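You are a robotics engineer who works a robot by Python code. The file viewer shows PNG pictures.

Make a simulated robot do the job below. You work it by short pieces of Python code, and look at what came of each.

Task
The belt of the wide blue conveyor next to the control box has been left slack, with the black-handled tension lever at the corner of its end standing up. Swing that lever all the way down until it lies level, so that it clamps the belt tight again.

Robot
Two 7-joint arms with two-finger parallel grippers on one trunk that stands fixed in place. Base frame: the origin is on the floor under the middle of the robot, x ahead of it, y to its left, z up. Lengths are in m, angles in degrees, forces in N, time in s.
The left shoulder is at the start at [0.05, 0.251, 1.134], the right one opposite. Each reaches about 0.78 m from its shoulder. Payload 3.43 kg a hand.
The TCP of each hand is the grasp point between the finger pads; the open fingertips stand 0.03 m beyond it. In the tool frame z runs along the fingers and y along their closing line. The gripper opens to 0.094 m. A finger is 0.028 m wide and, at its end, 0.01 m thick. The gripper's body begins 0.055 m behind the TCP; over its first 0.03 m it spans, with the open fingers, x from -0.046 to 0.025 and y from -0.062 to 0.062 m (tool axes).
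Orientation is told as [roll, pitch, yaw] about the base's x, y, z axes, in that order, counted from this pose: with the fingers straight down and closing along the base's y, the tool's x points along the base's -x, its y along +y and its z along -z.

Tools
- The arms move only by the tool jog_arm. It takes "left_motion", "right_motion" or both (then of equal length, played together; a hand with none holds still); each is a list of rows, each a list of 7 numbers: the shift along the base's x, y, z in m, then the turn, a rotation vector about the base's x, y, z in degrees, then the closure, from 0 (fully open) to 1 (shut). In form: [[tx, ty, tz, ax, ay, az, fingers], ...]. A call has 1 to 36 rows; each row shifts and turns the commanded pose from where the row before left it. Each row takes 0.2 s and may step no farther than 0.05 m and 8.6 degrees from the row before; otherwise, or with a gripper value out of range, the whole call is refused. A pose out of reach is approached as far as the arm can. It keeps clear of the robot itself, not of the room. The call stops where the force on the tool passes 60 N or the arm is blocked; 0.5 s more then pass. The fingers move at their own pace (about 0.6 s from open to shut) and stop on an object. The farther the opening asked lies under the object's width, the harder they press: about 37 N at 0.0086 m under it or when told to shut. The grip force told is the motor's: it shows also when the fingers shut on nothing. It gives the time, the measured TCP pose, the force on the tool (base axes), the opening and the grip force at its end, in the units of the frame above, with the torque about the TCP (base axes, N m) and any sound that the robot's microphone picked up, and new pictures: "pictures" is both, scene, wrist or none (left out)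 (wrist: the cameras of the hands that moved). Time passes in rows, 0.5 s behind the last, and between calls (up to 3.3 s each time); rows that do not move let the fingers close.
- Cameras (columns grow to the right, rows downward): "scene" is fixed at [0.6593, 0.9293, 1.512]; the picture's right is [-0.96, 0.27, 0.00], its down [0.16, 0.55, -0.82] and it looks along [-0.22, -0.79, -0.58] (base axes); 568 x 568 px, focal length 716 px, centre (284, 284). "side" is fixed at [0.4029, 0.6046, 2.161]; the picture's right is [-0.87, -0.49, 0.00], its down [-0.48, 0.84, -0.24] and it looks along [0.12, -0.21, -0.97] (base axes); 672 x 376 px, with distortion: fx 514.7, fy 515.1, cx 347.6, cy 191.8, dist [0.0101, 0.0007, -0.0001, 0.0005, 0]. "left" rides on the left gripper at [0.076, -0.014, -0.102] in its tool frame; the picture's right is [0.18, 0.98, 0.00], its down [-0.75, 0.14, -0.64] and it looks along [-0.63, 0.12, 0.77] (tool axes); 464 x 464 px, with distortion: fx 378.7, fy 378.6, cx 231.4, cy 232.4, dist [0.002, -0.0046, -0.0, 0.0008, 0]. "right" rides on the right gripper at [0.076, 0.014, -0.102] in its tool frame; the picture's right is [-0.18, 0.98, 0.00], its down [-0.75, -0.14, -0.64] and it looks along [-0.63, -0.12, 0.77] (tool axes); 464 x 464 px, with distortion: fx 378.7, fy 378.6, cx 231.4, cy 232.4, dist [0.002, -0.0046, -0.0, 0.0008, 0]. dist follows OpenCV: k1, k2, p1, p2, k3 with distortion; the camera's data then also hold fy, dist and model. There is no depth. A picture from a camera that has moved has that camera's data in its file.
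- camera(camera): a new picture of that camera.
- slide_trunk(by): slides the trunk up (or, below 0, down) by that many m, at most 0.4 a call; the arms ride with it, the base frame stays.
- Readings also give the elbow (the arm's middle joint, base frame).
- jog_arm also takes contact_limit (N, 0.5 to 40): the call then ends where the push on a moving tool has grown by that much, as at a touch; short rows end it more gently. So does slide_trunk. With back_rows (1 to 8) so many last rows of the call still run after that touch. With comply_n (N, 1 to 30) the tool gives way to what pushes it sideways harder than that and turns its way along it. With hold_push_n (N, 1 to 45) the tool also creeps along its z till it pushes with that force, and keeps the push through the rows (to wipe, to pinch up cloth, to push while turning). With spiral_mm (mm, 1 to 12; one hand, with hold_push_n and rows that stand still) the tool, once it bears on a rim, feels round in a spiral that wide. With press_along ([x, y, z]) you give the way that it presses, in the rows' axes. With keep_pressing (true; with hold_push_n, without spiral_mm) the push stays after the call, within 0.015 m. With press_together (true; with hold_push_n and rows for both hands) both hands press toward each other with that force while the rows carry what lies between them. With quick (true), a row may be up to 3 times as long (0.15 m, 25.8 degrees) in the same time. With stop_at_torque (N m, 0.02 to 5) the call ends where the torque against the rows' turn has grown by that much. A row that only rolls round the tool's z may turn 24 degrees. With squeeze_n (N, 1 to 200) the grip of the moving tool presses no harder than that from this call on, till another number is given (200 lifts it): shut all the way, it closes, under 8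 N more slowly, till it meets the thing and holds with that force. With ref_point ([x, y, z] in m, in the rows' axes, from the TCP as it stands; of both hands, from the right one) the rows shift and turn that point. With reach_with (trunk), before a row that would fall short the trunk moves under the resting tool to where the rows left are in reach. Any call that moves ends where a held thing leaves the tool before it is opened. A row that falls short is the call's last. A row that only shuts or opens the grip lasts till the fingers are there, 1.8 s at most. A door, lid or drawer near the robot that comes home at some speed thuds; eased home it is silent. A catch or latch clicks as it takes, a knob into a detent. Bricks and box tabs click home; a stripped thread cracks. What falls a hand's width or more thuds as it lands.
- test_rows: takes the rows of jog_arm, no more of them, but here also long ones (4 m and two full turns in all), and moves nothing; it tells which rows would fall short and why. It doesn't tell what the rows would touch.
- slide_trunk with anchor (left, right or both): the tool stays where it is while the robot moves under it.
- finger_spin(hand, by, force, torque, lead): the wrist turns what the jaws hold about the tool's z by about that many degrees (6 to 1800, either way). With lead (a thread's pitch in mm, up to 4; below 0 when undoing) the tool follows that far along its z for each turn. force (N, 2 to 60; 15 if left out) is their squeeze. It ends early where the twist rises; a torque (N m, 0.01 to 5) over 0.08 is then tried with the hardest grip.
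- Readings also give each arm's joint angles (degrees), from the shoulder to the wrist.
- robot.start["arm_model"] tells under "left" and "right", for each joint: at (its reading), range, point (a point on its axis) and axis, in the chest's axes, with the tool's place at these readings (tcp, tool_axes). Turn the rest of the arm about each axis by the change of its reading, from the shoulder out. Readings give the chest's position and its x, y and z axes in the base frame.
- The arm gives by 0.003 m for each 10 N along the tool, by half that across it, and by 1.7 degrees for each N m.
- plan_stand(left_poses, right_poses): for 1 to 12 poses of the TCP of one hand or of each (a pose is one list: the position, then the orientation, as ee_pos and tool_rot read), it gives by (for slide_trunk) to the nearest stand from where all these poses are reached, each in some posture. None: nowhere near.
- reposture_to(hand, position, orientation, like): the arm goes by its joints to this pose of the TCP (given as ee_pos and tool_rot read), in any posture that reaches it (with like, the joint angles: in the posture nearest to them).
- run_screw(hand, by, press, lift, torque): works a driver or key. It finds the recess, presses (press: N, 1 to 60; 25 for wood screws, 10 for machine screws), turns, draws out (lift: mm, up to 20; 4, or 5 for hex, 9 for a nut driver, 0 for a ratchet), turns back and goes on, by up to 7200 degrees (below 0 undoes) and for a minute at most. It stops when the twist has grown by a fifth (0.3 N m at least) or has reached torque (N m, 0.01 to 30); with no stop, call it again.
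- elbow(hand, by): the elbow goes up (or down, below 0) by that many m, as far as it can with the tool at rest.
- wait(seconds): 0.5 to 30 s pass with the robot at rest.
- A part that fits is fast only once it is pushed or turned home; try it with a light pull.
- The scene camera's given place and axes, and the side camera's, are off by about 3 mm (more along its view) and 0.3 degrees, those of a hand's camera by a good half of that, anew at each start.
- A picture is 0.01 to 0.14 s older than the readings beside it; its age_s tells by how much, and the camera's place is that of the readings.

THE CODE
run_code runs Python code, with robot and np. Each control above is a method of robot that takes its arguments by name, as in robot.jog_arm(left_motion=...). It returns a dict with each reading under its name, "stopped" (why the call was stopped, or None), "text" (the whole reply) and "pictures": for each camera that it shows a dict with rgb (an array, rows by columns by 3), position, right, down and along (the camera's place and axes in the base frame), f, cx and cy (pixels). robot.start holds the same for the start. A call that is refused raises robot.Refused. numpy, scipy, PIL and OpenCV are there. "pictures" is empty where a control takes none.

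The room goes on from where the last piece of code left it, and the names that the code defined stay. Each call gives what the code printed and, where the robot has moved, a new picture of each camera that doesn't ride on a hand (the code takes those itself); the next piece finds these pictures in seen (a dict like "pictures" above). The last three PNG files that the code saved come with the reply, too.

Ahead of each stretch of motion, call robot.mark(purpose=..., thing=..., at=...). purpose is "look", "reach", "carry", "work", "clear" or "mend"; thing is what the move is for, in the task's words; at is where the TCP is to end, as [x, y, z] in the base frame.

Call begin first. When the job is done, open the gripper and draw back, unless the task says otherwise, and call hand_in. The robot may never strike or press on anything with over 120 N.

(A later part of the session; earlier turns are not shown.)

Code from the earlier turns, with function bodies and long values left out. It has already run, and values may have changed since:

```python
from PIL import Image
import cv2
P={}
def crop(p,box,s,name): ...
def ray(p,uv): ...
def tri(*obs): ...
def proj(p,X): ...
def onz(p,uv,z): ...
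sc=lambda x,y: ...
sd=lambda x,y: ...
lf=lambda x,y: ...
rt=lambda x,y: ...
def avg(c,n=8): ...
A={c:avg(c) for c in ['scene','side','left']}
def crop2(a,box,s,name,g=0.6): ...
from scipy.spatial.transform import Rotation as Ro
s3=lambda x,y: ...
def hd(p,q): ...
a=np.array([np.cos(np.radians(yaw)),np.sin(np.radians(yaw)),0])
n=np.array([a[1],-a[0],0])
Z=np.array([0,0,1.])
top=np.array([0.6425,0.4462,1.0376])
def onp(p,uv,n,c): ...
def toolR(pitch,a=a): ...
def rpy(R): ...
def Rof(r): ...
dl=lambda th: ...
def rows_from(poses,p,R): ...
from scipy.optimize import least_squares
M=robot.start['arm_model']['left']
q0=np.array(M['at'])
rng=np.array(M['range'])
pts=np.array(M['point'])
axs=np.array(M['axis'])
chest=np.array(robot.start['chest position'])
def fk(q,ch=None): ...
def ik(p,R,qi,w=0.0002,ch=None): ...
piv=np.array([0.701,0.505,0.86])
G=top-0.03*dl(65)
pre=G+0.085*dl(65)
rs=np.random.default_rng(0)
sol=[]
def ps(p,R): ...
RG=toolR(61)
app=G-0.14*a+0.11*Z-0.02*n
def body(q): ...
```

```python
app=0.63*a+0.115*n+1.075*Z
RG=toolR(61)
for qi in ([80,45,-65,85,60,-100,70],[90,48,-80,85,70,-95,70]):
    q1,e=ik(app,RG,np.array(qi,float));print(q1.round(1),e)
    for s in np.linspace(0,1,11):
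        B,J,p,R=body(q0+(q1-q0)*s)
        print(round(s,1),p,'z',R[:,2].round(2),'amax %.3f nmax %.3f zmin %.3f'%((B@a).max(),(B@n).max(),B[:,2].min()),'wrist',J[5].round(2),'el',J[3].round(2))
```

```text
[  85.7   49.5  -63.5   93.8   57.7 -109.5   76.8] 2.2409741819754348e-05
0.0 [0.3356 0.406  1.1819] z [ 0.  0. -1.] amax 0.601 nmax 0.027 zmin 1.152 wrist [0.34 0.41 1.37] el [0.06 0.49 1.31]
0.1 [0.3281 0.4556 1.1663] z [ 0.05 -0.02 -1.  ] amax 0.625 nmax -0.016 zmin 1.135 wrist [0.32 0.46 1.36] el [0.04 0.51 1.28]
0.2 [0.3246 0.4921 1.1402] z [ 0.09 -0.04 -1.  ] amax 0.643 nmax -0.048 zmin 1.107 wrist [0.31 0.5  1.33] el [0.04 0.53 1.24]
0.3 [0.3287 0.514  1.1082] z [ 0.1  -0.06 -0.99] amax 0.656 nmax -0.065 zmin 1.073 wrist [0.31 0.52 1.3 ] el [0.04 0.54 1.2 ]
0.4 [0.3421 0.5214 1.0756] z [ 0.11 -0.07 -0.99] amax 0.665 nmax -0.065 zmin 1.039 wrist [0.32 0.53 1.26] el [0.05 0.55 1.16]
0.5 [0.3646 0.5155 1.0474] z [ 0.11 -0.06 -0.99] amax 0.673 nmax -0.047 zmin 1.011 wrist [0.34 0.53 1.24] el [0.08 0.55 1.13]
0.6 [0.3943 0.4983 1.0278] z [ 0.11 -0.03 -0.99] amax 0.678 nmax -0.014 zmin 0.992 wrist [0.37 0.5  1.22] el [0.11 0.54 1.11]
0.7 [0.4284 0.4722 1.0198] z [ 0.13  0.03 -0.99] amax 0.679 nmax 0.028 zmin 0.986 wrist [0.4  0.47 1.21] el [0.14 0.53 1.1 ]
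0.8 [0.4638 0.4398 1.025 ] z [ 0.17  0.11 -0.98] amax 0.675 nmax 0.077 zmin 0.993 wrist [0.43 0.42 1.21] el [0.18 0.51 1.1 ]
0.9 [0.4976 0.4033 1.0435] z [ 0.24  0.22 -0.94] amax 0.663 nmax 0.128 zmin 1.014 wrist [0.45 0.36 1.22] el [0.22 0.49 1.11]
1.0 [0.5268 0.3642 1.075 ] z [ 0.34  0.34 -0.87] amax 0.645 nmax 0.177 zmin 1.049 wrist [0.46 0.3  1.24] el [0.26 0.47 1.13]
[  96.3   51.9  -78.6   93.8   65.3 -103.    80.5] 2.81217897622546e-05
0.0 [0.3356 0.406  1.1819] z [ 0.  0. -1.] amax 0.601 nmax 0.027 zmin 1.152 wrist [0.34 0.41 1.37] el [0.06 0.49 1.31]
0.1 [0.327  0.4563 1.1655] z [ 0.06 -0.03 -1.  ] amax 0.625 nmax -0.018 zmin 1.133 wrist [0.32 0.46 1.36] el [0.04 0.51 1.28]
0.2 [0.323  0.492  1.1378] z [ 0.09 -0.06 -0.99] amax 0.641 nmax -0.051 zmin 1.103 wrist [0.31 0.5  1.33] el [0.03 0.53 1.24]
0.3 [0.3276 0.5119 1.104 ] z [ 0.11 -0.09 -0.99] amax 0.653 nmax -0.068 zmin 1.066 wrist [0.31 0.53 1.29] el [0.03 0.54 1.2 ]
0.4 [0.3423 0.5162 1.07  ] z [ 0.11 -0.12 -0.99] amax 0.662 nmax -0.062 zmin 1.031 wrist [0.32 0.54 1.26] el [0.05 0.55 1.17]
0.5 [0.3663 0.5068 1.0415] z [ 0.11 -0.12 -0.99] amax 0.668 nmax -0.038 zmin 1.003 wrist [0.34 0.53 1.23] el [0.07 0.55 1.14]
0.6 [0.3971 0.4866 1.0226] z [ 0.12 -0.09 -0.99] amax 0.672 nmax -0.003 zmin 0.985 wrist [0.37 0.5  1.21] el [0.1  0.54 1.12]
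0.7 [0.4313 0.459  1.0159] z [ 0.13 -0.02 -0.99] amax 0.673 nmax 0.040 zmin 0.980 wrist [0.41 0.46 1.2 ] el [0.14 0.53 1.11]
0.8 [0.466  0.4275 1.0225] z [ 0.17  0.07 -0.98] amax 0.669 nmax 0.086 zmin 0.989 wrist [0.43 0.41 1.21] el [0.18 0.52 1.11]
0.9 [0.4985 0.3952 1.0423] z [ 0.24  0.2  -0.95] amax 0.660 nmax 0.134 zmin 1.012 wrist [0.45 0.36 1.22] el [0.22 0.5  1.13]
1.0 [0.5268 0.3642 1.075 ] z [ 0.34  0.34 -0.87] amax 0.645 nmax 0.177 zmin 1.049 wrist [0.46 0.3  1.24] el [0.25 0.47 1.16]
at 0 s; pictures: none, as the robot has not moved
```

```python
app=0.635*a+0.12*n+1.062*Z
q1,e=ik(app,RG,np.array([82,46,-68,88,62,-100,72.]));print(q1,e)
robot.mark(purpose='reach',thing='black-handled tension lever',at=[float(v) for v in G])
r=robot.reposture_to(hand='left',position=[float(v) for v in app],orientation=[float(v) for v in rpy(RG)],like=[float(v) for v in q1])
print(r['text'])
L1=robot.camera(camera='left')['pictures']['left']
Image.fromarray(L1['rgb']).resize((1392,1392),Image.BICUBIC).save('h.png')
```

```text
[  86.5212   49.7093  -67.278    92.7523   58.323  -106.2678   77.6666] 1.605945310161545e-05
time_s: 3.4
left_ee_pos: [0.5337, 0.364, 1.0622]
left_tool_rot: [0.0, -28.9, 45.1]
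left_force: [0.0, -0.1, 0.1]
left_torque: [-0.05, 0.0, 0.02]
left_gripper_width: 0.0941
left_grip_force: 0.0
left_joint angles: [86.6, 49.8, -67.0, 93.0, 58.6, -106.6, 77.8]
left_elbow: [0.2537, 0.4662, 1.1277]
right_ee_pos: [0.339, 0.0389, 1.2122]
right_tool_rot: [0.2, 0.1, 0.2]
right_force: [-0.2, -0.2, -0.4]
right_torque: [-0.01, -0.03, -0.01]
right_gripper_width: 0.0939
right_grip_force: 0.1
right_joint angles: [116.7, -2.9, -67.5, 74.6, -67.4, 115.3, -92.1]
right_elbow: [0.3101, -0.2195, 1.2724]
trunk travel left (down, up): [-0.35, 0.082]
chest position: [0.0, 0.0009, 1.1329]
chest axes: [[1.0, -0.0001, 0.0], [0.0001, 1.0, -0.0001], [0.0, 0.0001, 1.0]]
at 3 s; pictures: scene, side, h.png
```

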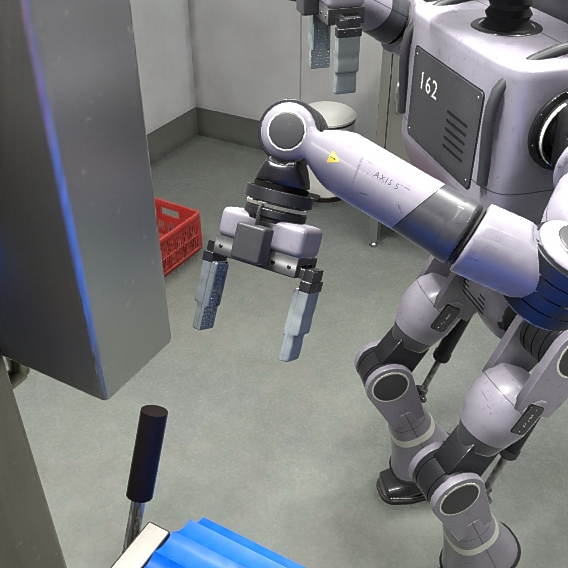

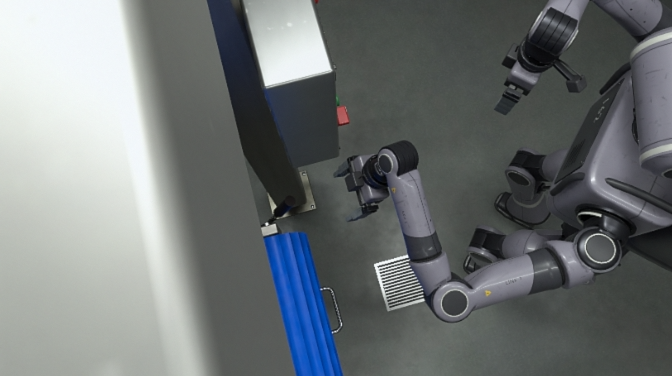

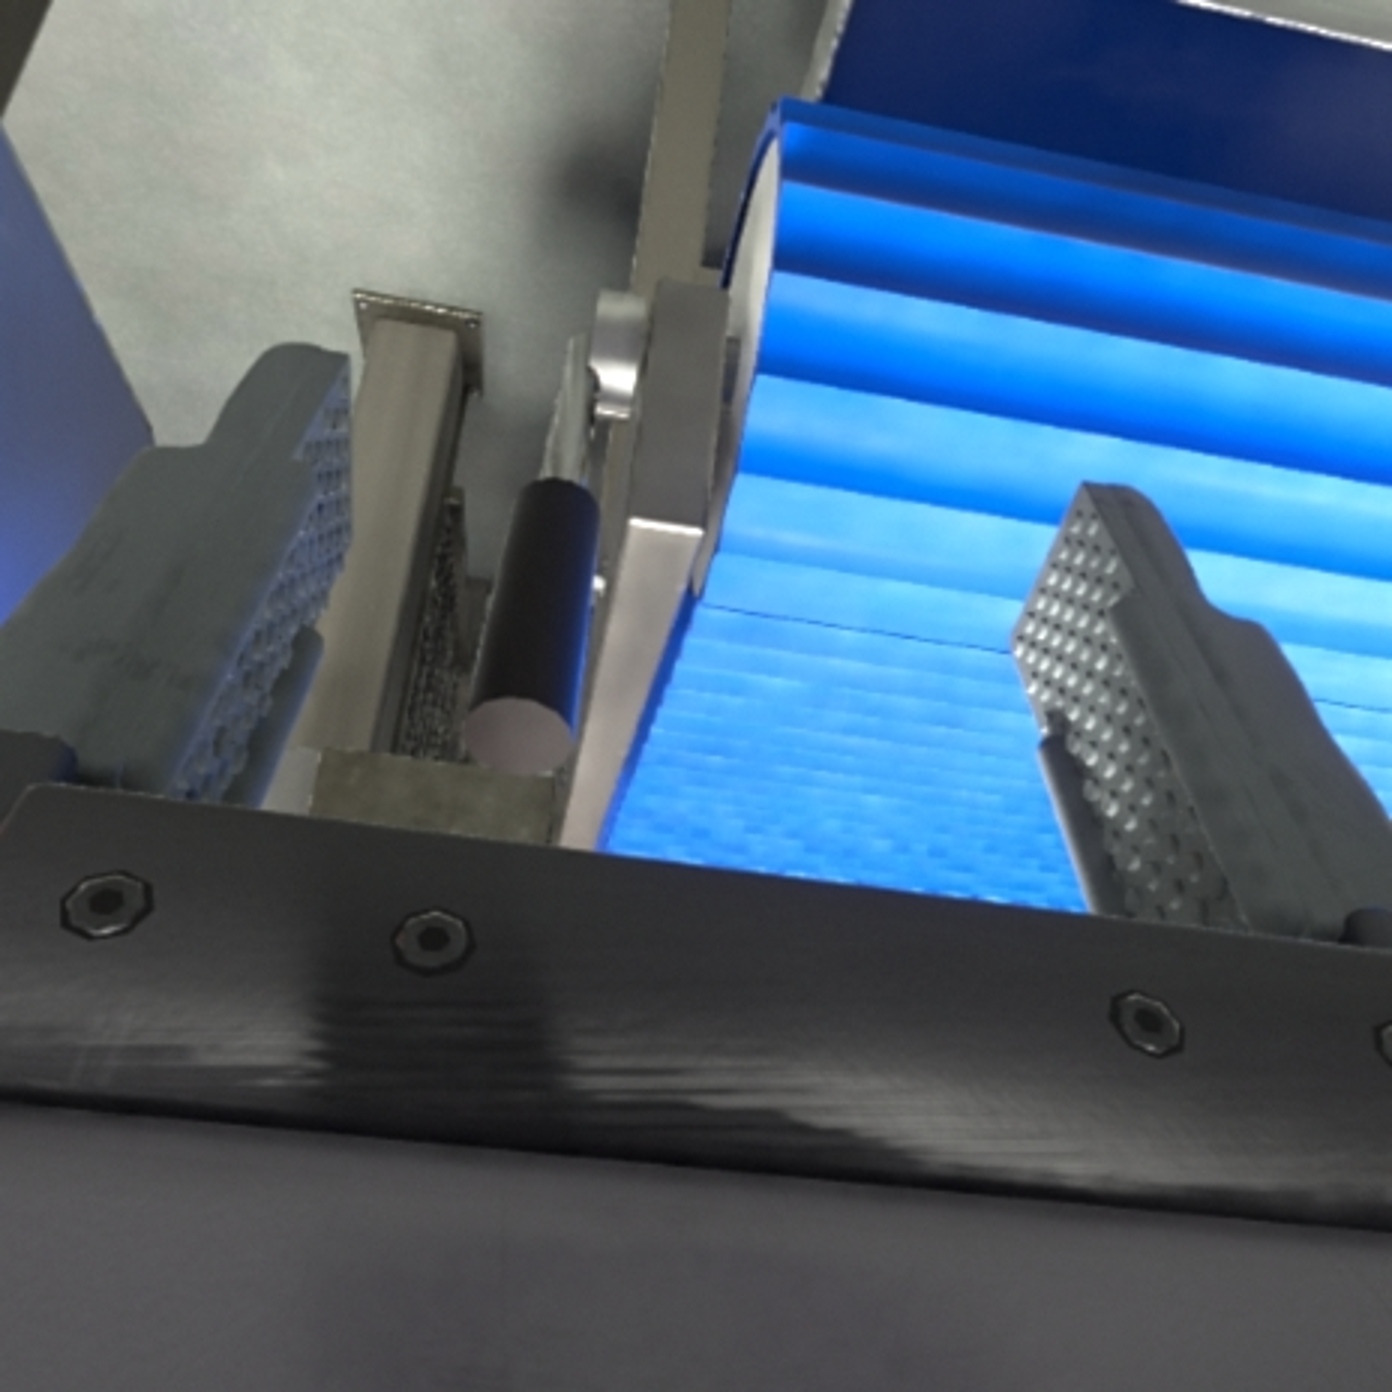

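```python
l1=lambda x,y:(L1,(x/3-0.5,y/3-0.5))
sc=lambda x,y:(P['scene'],(60+x/4-0.5,370+y/4-0.5))
sd=lambda x,y:(P['side'],(230+x/7-0.5,150+y/7-0.5))
C=lambda X:np.array([X@a,X@n,X[2]])
def show(name,*o):
    X,e=tri(*o);print(name,C(X),np.round(e,4));return X
T=show('top',l1(519,735),sc(378,164));show('top3',l1(519,735),sc(378,164),sd(422,355));show('top side',l1(519,735),sd(422,355))
Bm=show('hb',l1(558,508),sc(318,505));show('hb side',l1(558,508),sd(340,437))
show('rail o',l1(630,521),sc(360,607));show('rail i',l1(702,530),sc(438,652));show('rail i side',l1(702,530),sd(335,578))
d=C(T)-C(Bm);print(d,np.degrees(np.arctan2(d[2],-d[0])),np.linalg.norm(d))
print('rail bottom',C(onp(*l1(695,284),a,0.821)))
for nm,o in [('hub',l1(617,354)),('hub0',(P['left'],(245.3,271.2))),('rod end',l1(578,336))]:
    oo,dd=ray(*o);print(nm,C(oo),C(dd),[C(onp(*o,a,v)) for v in (0.84,0.85,0.86)])
# hub angular diameter
print(np.arccos(ray(*l1(620,291))[1]@ray(*l1(612,417))[1]))
print('handle dia',np.arccos(ray(*l1(465,730))[1]@ray(*l1(573,740))[1])*np.linalg.norm(T-L1['position']))
print('rod in scene',C(onp(*sc(311,535),n,T@n)),C(onp(*sc(287,655),n,T@n)))
AL=avg('left',6)
crop2(AL,(160,80,260,190),10,'a.png',0.8)
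crop2(A['scene'],(100,395,200,568),7,'b.png',0.7)
```

```text
top [0.7666 0.1438 1.032 ] [0.002 0.002]
top3 [0.7685 0.142  1.0321] [0.0017 0.0034 0.003 ]
top side [0.7698 0.141  1.0295] [0.0012 0.0012]
hb [0.8035 0.144  0.9506] [0.0019 0.0019]
hb side [0.8081 0.1413 0.9465] [0.0012 0.0012]
rail o [0.8173 0.1222 0.9427] [0.0014 0.0014]
rail i [0.8176 0.1    0.9414] [0.001 0.001]
rail i side [0.8224 0.0966 0.9375] [0.002 0.002]
[-0.0369 -0.0002  0.0814] 65.63072021325638 0.08933576346959946
rail bottom [0.821  0.1094 0.8464]
hub [0.5182 0.1342 1.1143] [ 0.791  -0.0062 -0.6117] [array([0.84  , 0.1317, 0.8654]), array([0.85  , 0.1316, 0.8577]), array([0.86  , 0.1315, 0.8499])]
hub0 [ 0.4608 -0.0933  1.2834] [ 0.6113  0.3731 -0.6979] [array([0.84  , 0.1382, 0.8504]), array([0.85  , 0.1443, 0.839 ]), array([0.86  , 0.1504, 0.8276])]
rod end [0.5182 0.1342 1.1143] [ 0.7854  0.028  -0.6184] [array([0.84  , 0.1457, 0.8609]), array([0.85 , 0.146, 0.853]), array([0.86  , 0.1464, 0.8452])]
0.10163832613482178
handle dia 0.024414920872253207
rod in scene [0.8096 0.1438 0.9477] [0.824  0.1438 0.919 ]
at 3 s; pictures: a.png, b.png
```

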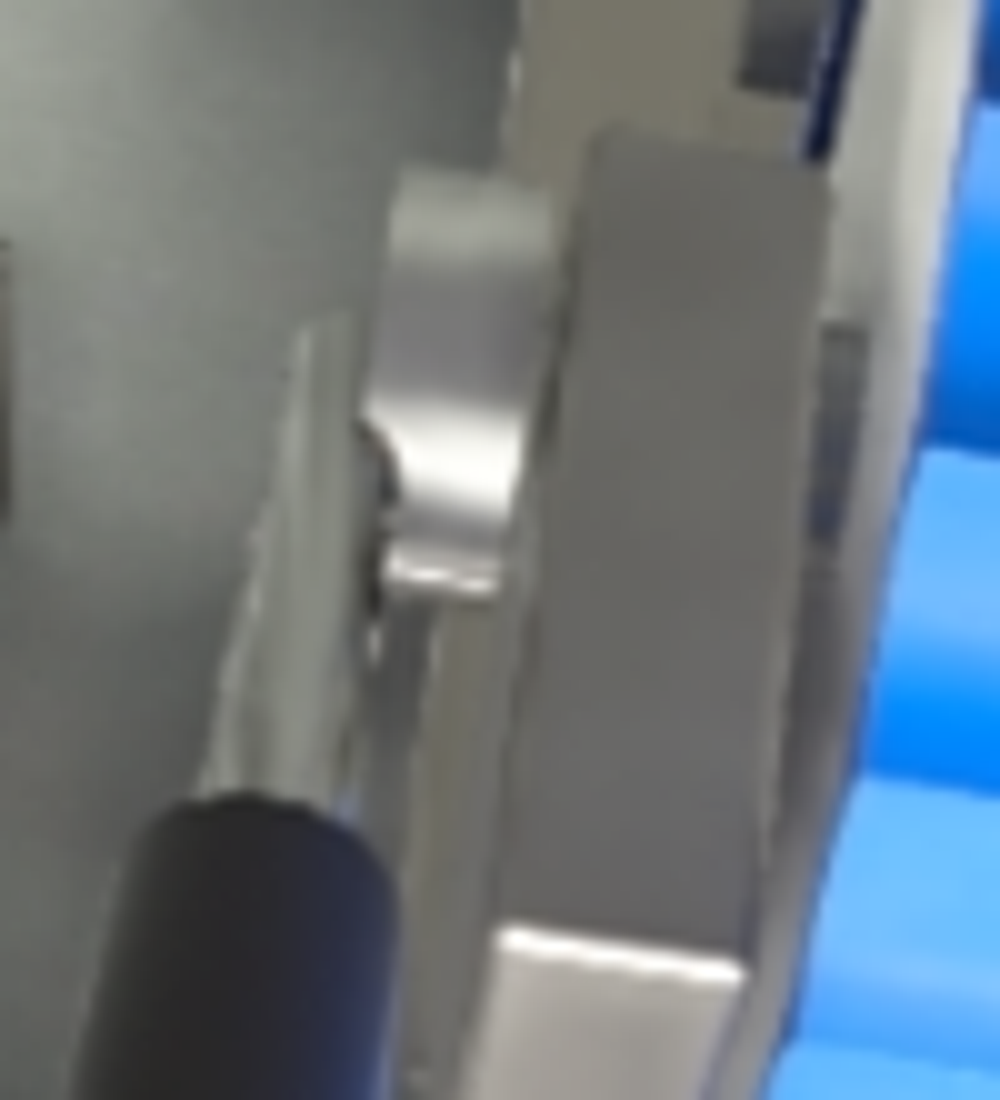

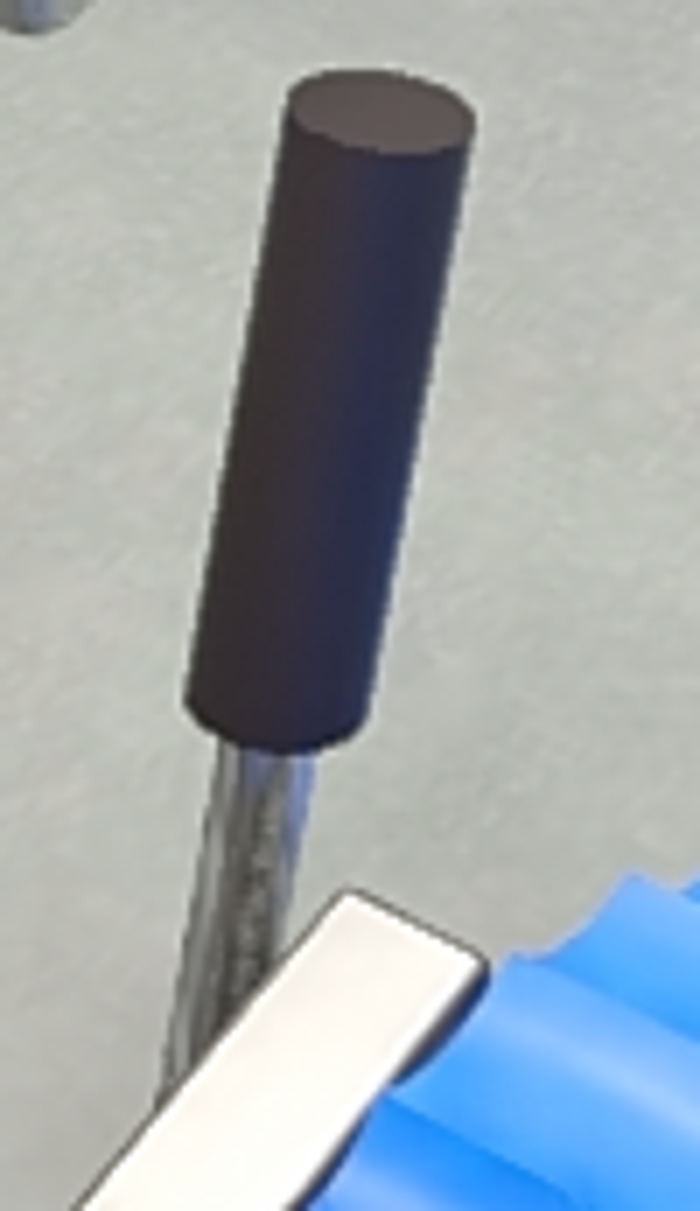

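```python
W=lambda aa,nn,zz:aa*a+nn*n+zz*Z
piv=W(0.8485,0.143,0.859);RAD=0.163;TH0=65.;EX=-3
G=piv+RAD*dl(TH0)
cp,cR=app.copy(),RG.copy()
ss=lambda s:s*s*(3-2*s)
N=9;appr=[]
for i in range(1,N+1):
    s=ss(i/N);c0,c1=C(app),C(G)
    sn=ss(min(1,i/N/0.65))
    appr.append((W(c0[0]+(c1[0]-c0[0])*s,c0[1]+(c1[1]-c0[1])*sn,c0[2]+(c1[2]-c0[2])*s**1.6),toolR(61+(TH0+EX-61)*s),0.36*sn))
sw=[(piv+RAD*dl(t),toolR(t+EX),1) for t in np.linspace(60,-5,14)]
ret=[(sw[-1][0]-0.1*a+0.0*Z,sw[-1][1],0.3)]
print(robot.test_rows(left_motion=rows_from(appr+sw+ret,cp,cR))['text'])
print(np.array(rows_from(appr,cp,cR)))
```

```text
every row is in reach
[[ 0.0048  0.0022 -0.0003 -0.0242  0.0242 -0.      0.028 ]
 [ 0.0125  0.0063 -0.0018 -0.065   0.065  -0.      0.0975]
 [ 0.0176  0.0096 -0.0044 -0.0941  0.0941 -0.      0.1869]
 [ 0.0201  0.0122 -0.0073 -0.1115  0.1115 -0.      0.2748]
 [ 0.0199  0.0141 -0.0097 -0.1174  0.1174  0.      0.3394]
 [ 0.0171  0.0152 -0.0109 -0.1115  0.1115 -0.      0.36  ]
 [ 0.0136  0.0136 -0.0103 -0.0941  0.0941 -0.      0.36  ]
 [ 0.0094  0.0094 -0.0077 -0.065   0.065   0.      0.36  ]
 [ 0.0035  0.0035 -0.003  -0.0242  0.0242  0.      0.36  ]]
at 3 s; pictures: scene, side
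```

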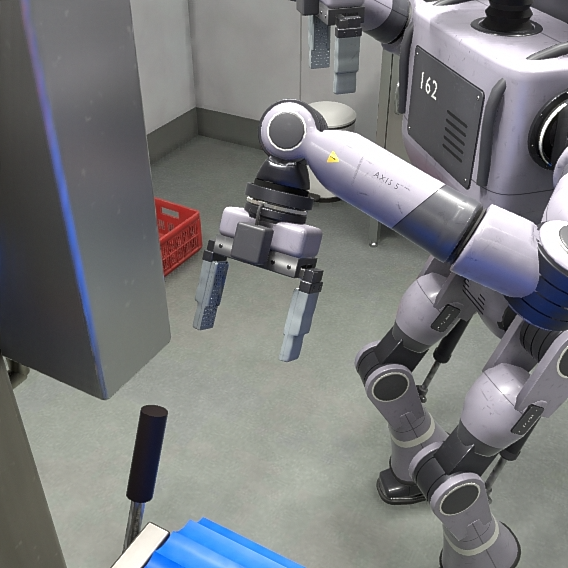

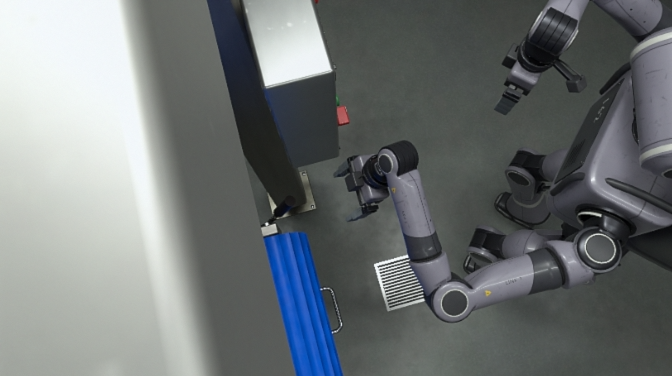

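```python
def rep(r):
    print('\n'.join(l for l in r['text'].split('\n') if not l.startswith(('right_','chest','trunk'))))
    print('C pos',C(np.array(r['left_ee_pos'])),'C force',C(np.array(r['left_force'])),'C torque',C(np.array(r['left_torque'])))
    if 'left' in r['pictures']: Image.fromarray(r['pictures']['left']['rgb']).resize((928,928),Image.BICUBIC).save('h.png')
robot.mark(purpose='reach',thing='black-handled tension lever',at=[float(v) for v in G])
r=robot.jog_arm(left_motion=rows_from(appr,cp,cR),pictures='wrist');rep(r)
cp,cR=appr[-1][:2]
L2=r['pictures']['left']
print(proj(L2,[piv+0.19*dl(65),piv+0.1*dl(65),G,piv])*2)
```

```text
time_s: 5.7
left_ee_pos: [0.6516, 0.4509, 1.0061]
left_tool_rot: [0.0, -27.8, 44.7]
left_force: [-0.1, -1.3, -1.1]
left_torque: [-0.04, -0.01, -0.01]
left_gripper_width: 0.0618
left_grip_force: 0.0
left_joint angles: [86.3, 34.9, -68.5, 44.6, 52.0, -83.8, 51.3]
left_elbow: [0.3072, 0.4072, 1.1204]
left joints allow a turn about the tool's z of: [220.0, -130.0]
C pos [0.7796 0.1419 1.0061] C force [-0.9899  0.8485 -1.1   ] C torque [-0.0354 -0.0212 -0.01  ]
[[447.6836 556.656 ]
 [457.8119 254.5231]
 [451.8087 432.9287]
 [462.7627 108.8791]]
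at 6 s; pictures: scene, side, h.png
```

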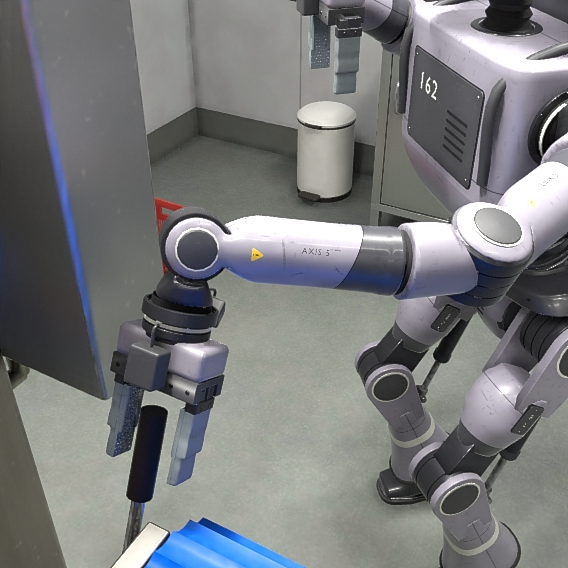

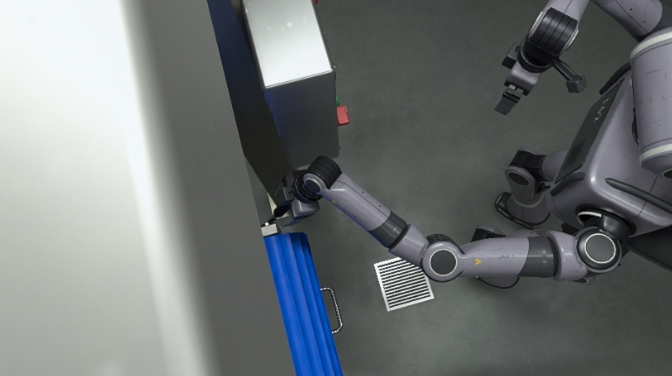

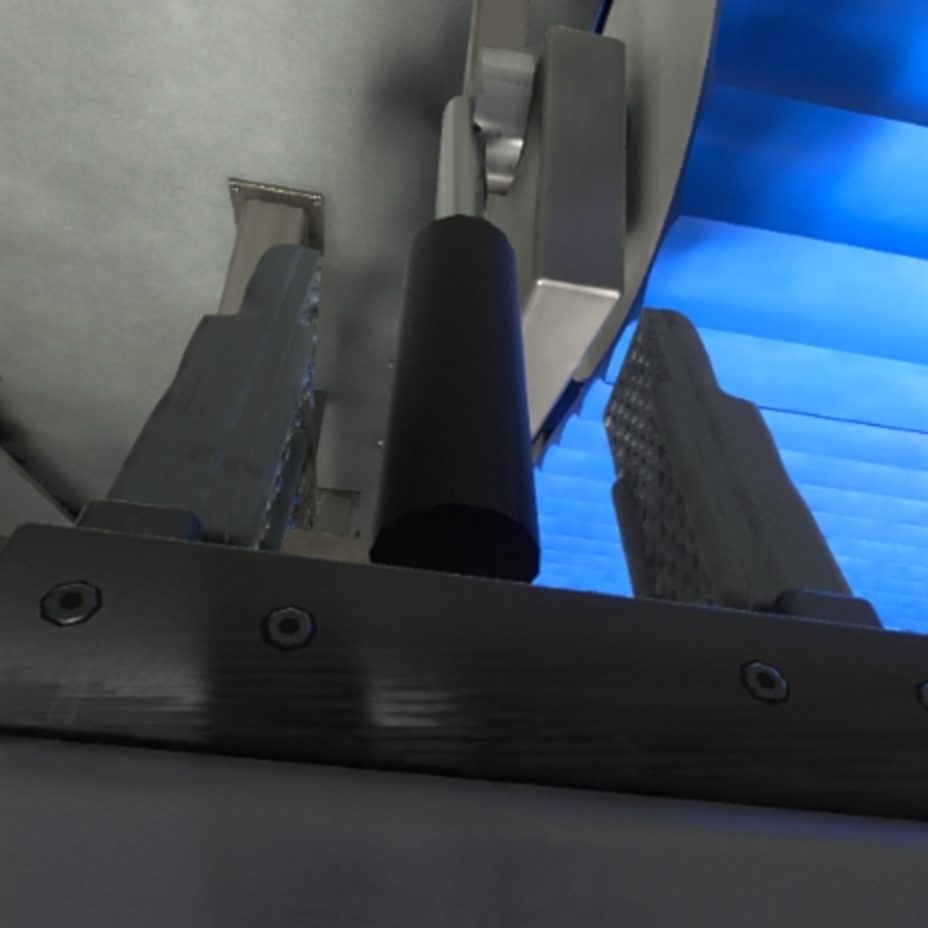

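```python
l2=lambda x,y:(L2,(x/2-0.5,y/2-0.5))
show('top',l2(455,562),l1(519,735));show('top',l2(455,562),sc(378,164))
show('hb',l2(463,255),l1(558,508))
show('rail o',l2(537,281),l1(630,521));show('rail i',l2(621,293),l1(702,530))
show('hub',l2(503,121),l1(617,354))
r=robot.jog_arm(left_motion=[[0,0,0,0,0,0,1]],pictures='wrist');rep(r)
```

```text
top [0.7651 0.1422 1.032 ] [0.0006 0.0006]
top [0.767  0.1437 1.0329] [0.0016 0.0016]
hb [0.8095 0.1421 0.9464] [0.0005 0.0005]
rail o [0.8268 0.1203 0.9369] [0.0004 0.0004]
rail i [0.8253 0.0978 0.9371] [0.0006 0.0006]
hub [0.8494 0.1306 0.8588] [0.0011 0.0011]
time_s: 6.6
left_ee_pos: [0.6532, 0.4486, 1.0061]
left_tool_rot: [0.1, -27.9, 45.1]
left_force: [4.6, -2.9, 0.2]
left_mean force: [3.72, -0.75, 0.14]
left_torque: [0.03, 0.18, 0.17]
left_gripper_width: 0.026
left_grip_force: 37.2
left_joint angles: [86.5, 34.3, -68.5, 44.0, 51.7, -83.8, 51.5]
left_elbow: [0.3052, 0.4028, 1.1242]
left joints allow a turn about the tool's z of: [220.0, -130.0]
C pos [0.7791 0.1447 1.0061] C force [1.2021 5.3033 0.2   ] C torque [ 0.1485 -0.1061  0.17  ]
at 7 s; pictures: scene, side, h.png
```

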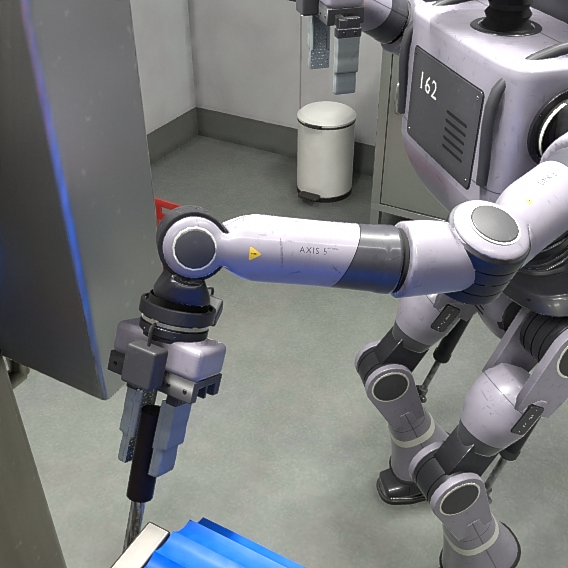

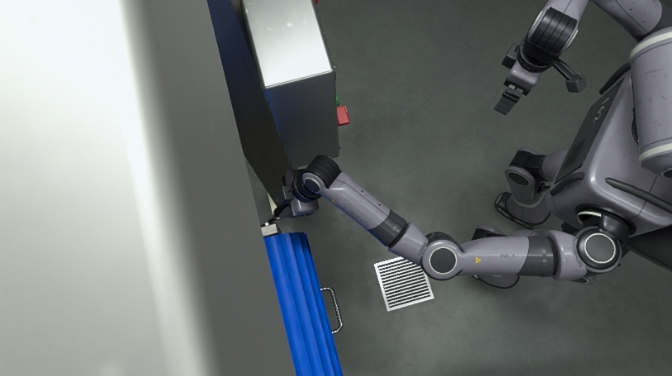

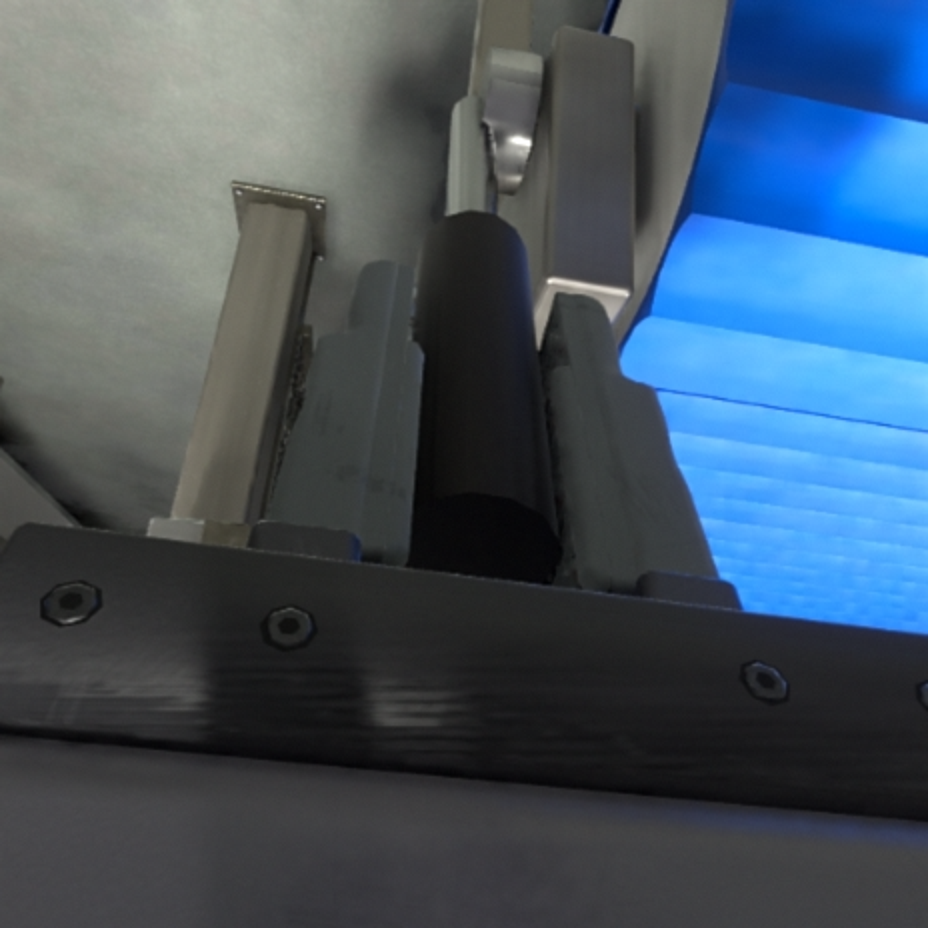

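```python
piv=W(0.8485,0.145,0.859)
robot.mark(purpose='work',thing='black-handled tension lever',at=[float(v) for v in piv+RAD*dl(0)])
ths=[64,62,59,55.5,52,48.5,45,41.5,38,34.5,31,27.5,24,21,18,15.5,14]
sw=[(piv+RAD*dl(t),toolR(t+EX),1) for t in ths]
r=robot.jog_arm(left_motion=rows_from(sw,cp,cR),pictures='wrist');rep(r)
cp,cR=sw[-1][:2];print(C(cp),rpy(cR))
```

```text
time_s: 10.3
left_ee_pos: [0.5912, 0.3853, 0.8975]
left_tool_rot: [-1.5, -79.0, 46.7]
left_force: [2.5, 3.7, 1.0]
left_torque: [-0.09, -0.12, 0.01]
left_gripper_width: 0.026
left_grip_force: 37.2
left_joint angles: [64.6, 42.6, -91.0, 86.0, -7.2, -88.0, 109.3]
left_elbow: [0.258, 0.4378, 1.036]
left joints allow a turn about the tool's z of: [310.0, -120.0]
C pos [0.6905 0.1456 0.8975] C force [ 4.3841 -0.8485  1.    ] C torque [-0.1485  0.0212  0.01  ]
[0.6903 0.145  0.8984] [ -0. -79.  45.]
at 10 s; pictures: scene, side, h.png
```

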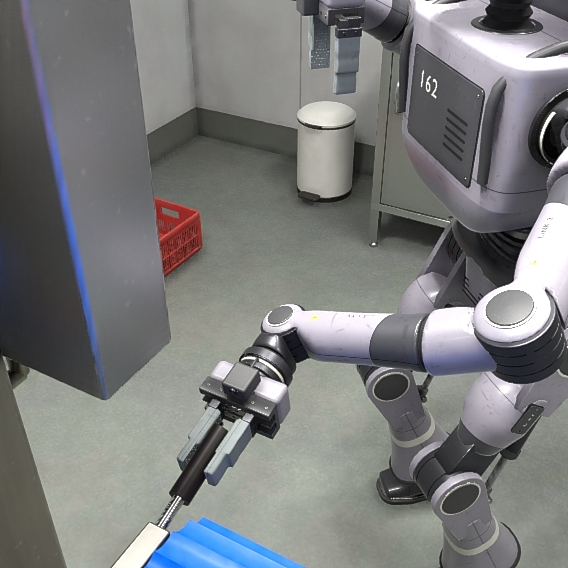

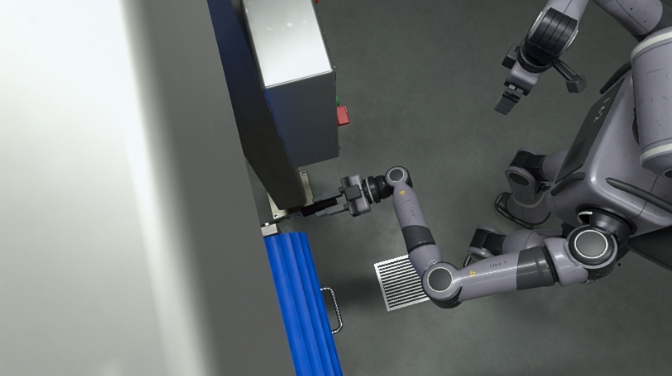

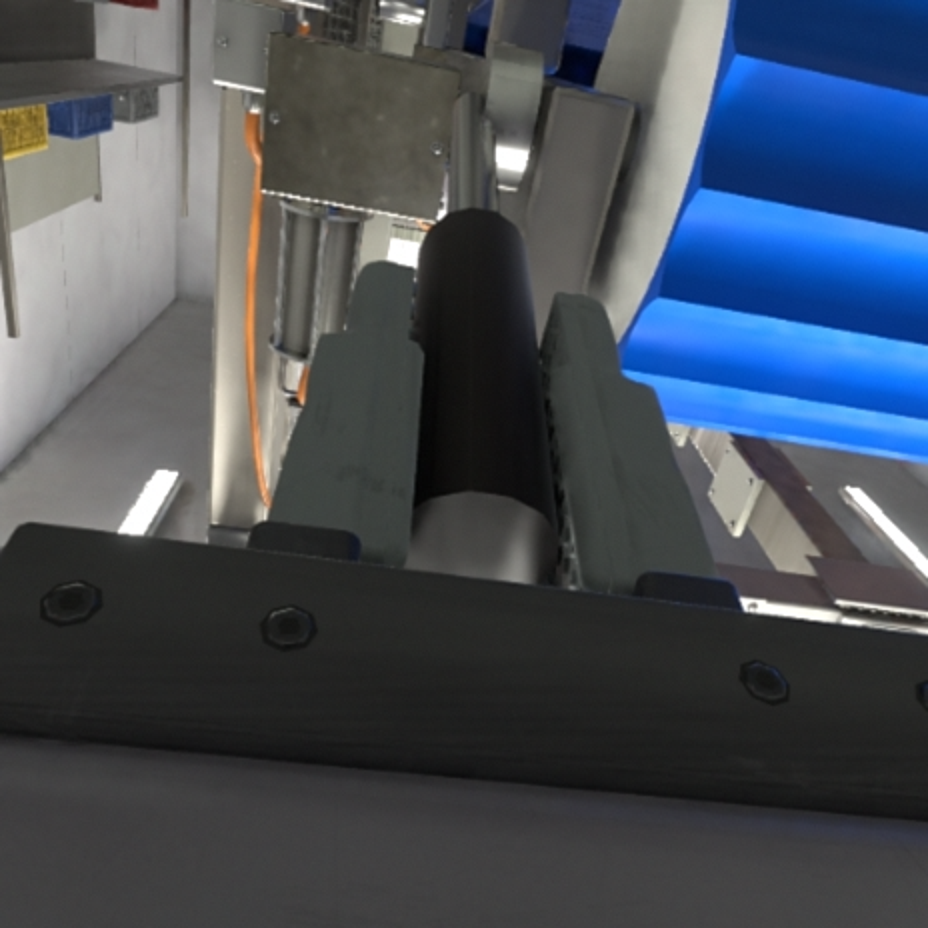

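```python
ths=[12.3,10.6,8.9,7.2,5.5,3.8,2.2,0.8,-0.4,-1.4,-2.2,-3.0]
sw=[(piv+RAD*dl(t),toolR(t+EX),1) for t in ths]
r=robot.jog_arm(left_motion=rows_from(sw,cp,cR),pictures='wrist',contact_limit=14);rep(r)
def ang(r):
    v=C(np.array(r['left_ee_pos'])-piv);z=C(Rof(r['left_tool_rot'])[:,2])
    return np.degrees(np.arctan2(v[2],-v[0])),np.hypot(v[0],v[2]),np.degrees(np.arctan2(-z[2],z[0]))
print(ang(r))
```

```text
time_s: 13.5
left_ee_pos: [0.5878, 0.3843, 0.8596]
left_tool_rot: [-175.0, -85.2, -139.9]
left_force: [-1.7, 2.1, 2.6]
left_torque: [0.1, 0.0, 0.0]
left_gripper_width: 0.026
left_grip_force: 37.4
left_joint angles: [57.9, 34.8, -96.2, 71.6, -24.3, -91.3, 121.2]
left_elbow: [0.2671, 0.4039, 0.9963]
left joints allow a turn about the tool's z of: [320.0, -60.0]
heard: click
stopped in row 12 (left hand): the force on the tool changed by as much as was asked; the commanded pose now lies on the row's line, as far along as the tool got
C pos [0.6874 0.1439 0.8596] C force [ 0.2828 -2.687   2.6   ] C torque [0.0707 0.0707 0.    ]
(np.float64(0.2133626438755904), np.float64(0.1611226151740392), np.float64(-4.781701954240836))
at 13 s; pictures: scene, side, h.png
```

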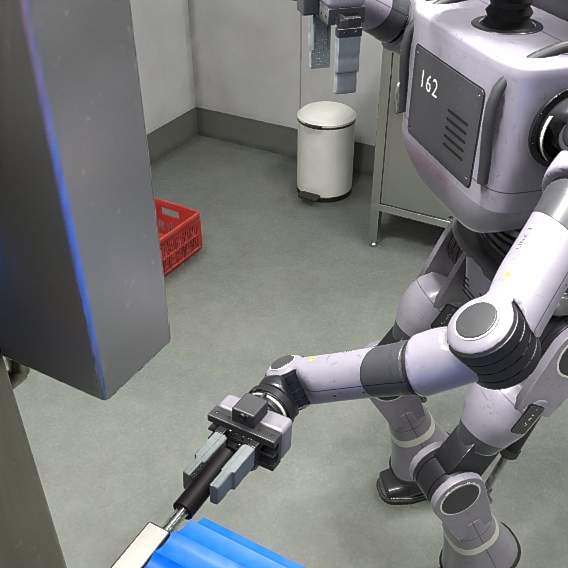

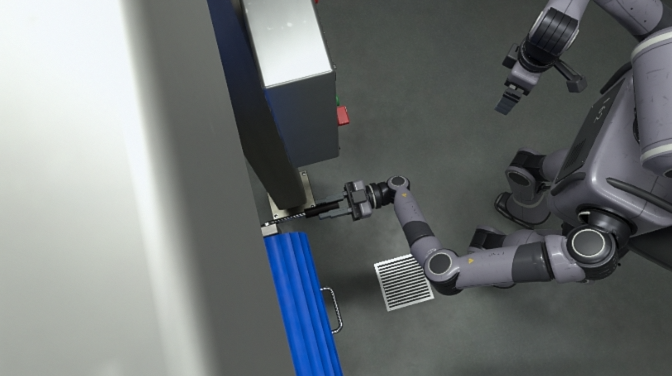

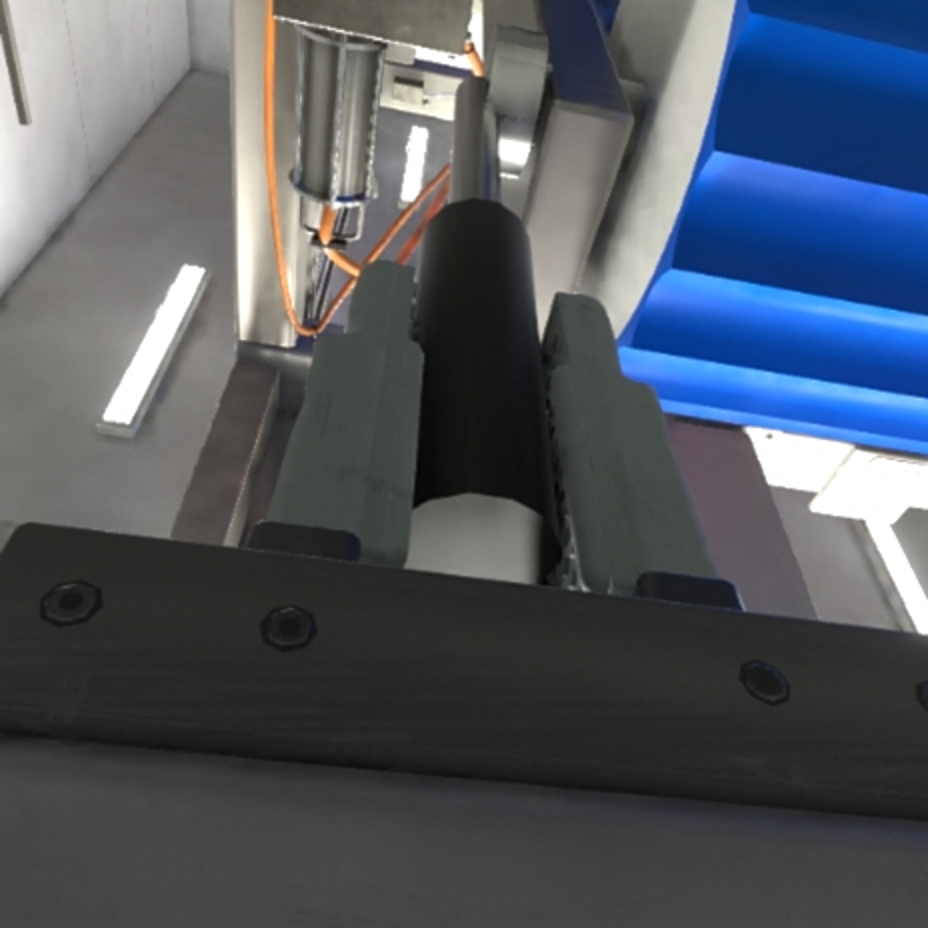

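```python
def overlay(c,box,s,name):
    a_=avg(c,5);p=P[c]
    im=np.array(Image.fromarray((255*(a_/255)**0.7).astype(np.uint8)).crop(box).resize(((box[2]-box[0])*s,(box[3]-box[1])*s),Image.BICUBIC))
    obs={'scene':sc(378,164)[1],'side':sd(422,355)[1]}[c]
    off=np.array(obs)-proj(p,piv+0.19*dl(65))[0]
    for t,col in[(0,(0,255,0)),(6,(255,0,0))]:
        for L in (0.04,0.07,0.1,0.19):
            u=(proj(p,piv+L*dl(t))[0]+off+0.5-box[:2])*s
            cv2.circle(im,tuple(int(v) for v in u),3,col,-1)
    Image.fromarray(im).save(name)
overlay('scene',(130,410,270,550),6,'a.png');overlay('side',(255,175,375,245),8,'b.png')
p1=np.array(r['left_ee_pos']);R1=Rof(r['left_tool_rot'])
back=[]
for i in range(1,10):
    s=ss(i/9)
    back.append((p1-0.16*s*a-0.03*s**3*n+0.02*s**3*Z,Ro.from_rotvec(-n*np.radians(12*s**2)).as_matrix()@R1,0.4*(1-min(1,max(0,(s-0.1)/0.5)))))
print(robot.test_rows(left_motion=rows_from(back,p1,R1))['text'],back[-1][0],C(back[-1][1][:,2]))
```

```text
every row is in reach [0.4534 0.2924 0.8796] [ 0.9921 -0.002  -0.1256]
at 13 s; pictures: scene, side, a.png, b.png
```

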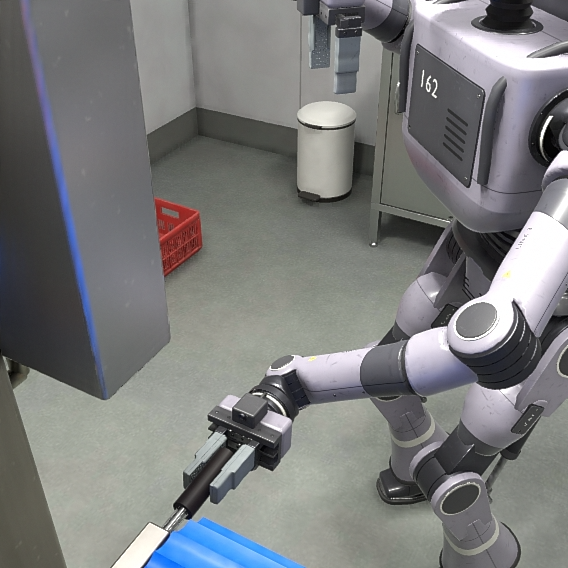

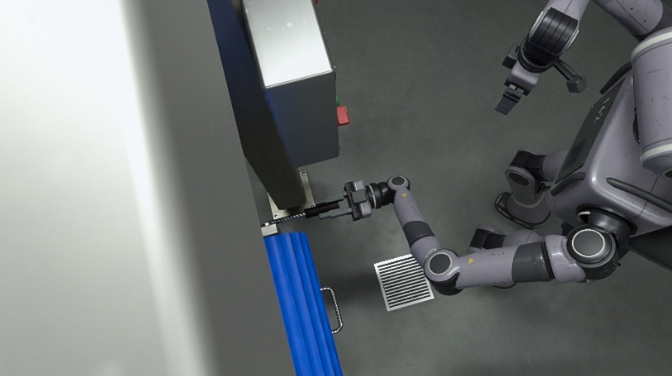

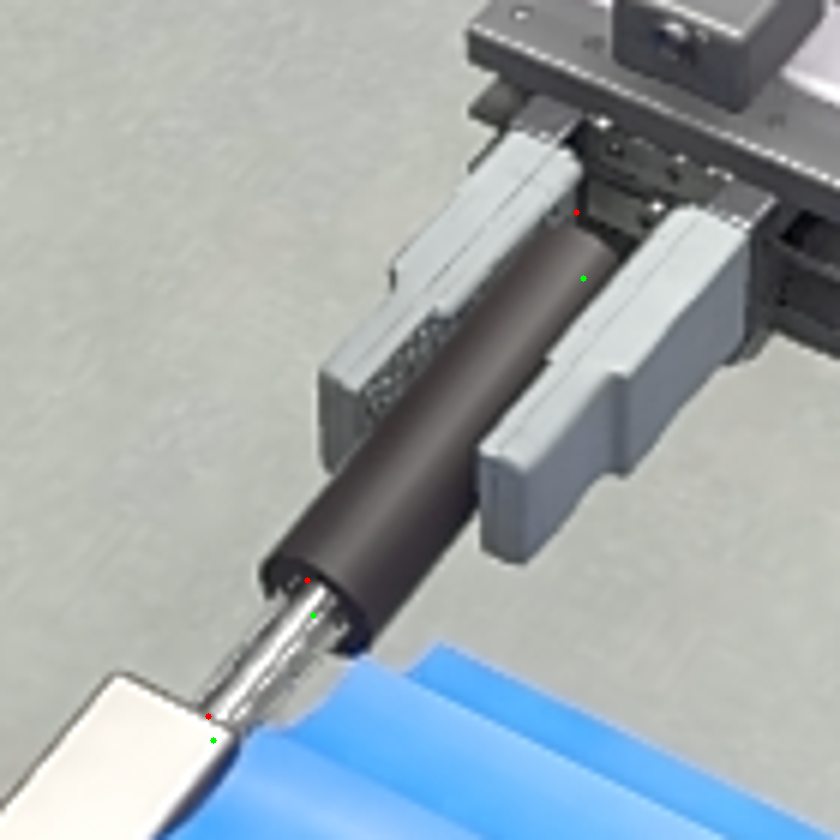

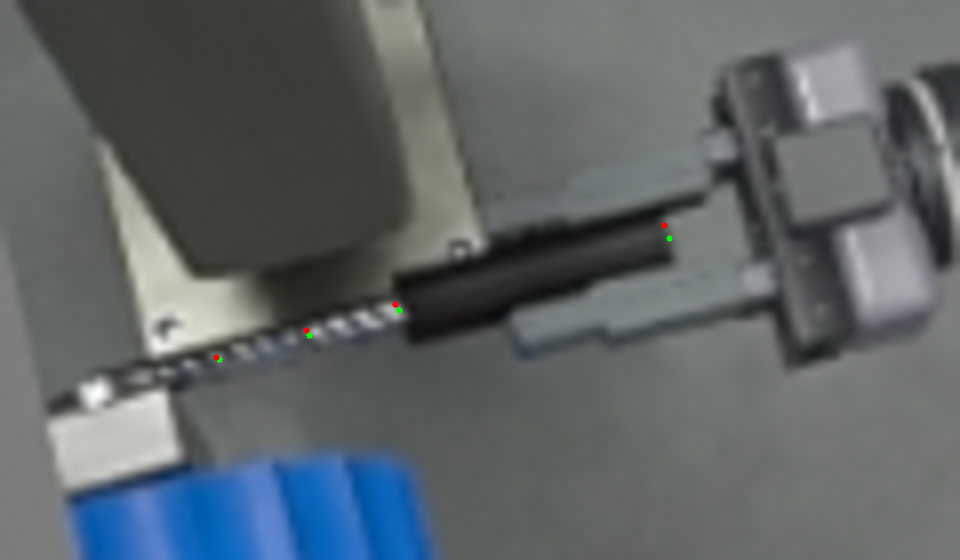

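```python
robot.mark(purpose='clear',thing='black-handled tension lever',at=[float(v) for v in back[-1][0]])
r=robot.jog_arm(left_motion=[[0,0,0,0,0,0,0.4]]+rows_from(back,p1,R1),pictures='wrist');rep(r)
L3=robot.camera(camera='left')['pictures']['left']
im=np.array(Image.fromarray(L3['rgb']).resize((928,928),Image.BICUBIC))
for t,col in[(0,(0,255,0)),(3,(255,0,0))]:
    for L in (0.0,0.1,0.19):
        u=(proj(L3,piv+L*dl(t))[0]+0.5)*2;cv2.circle(im,tuple(int(v) for v in u),3,col,-1)
Image.fromarray(im).save('h.png')
overlay('scene',(130,410,270,550),6,'a.png')
```

```text
time_s: 16.5
left_ee_pos: [0.4538, 0.2923, 0.8784]
left_tool_rot: [-2.6, -81.9, 47.9]
left_force: [1.0, -0.1, -0.3]
left_torque: [-0.01, -0.02, 0.0]
left_gripper_width: 0.093
left_grip_force: 0.1
left_joint angles: [43.6, 39.0, -82.8, 110.4, -28.3, -115.4, 103.8]
left_elbow: [0.2183, 0.4216, 0.9613]
left joints allow a turn about the tool's z of: [270.0, -100.0]
C pos [0.5276 0.1142 0.8784] C force [ 0.6364  0.7778 -0.3   ] C torque [-0.0212  0.0071  0.    ]
at 17 s; pictures: scene, side, h.png, a.png
```

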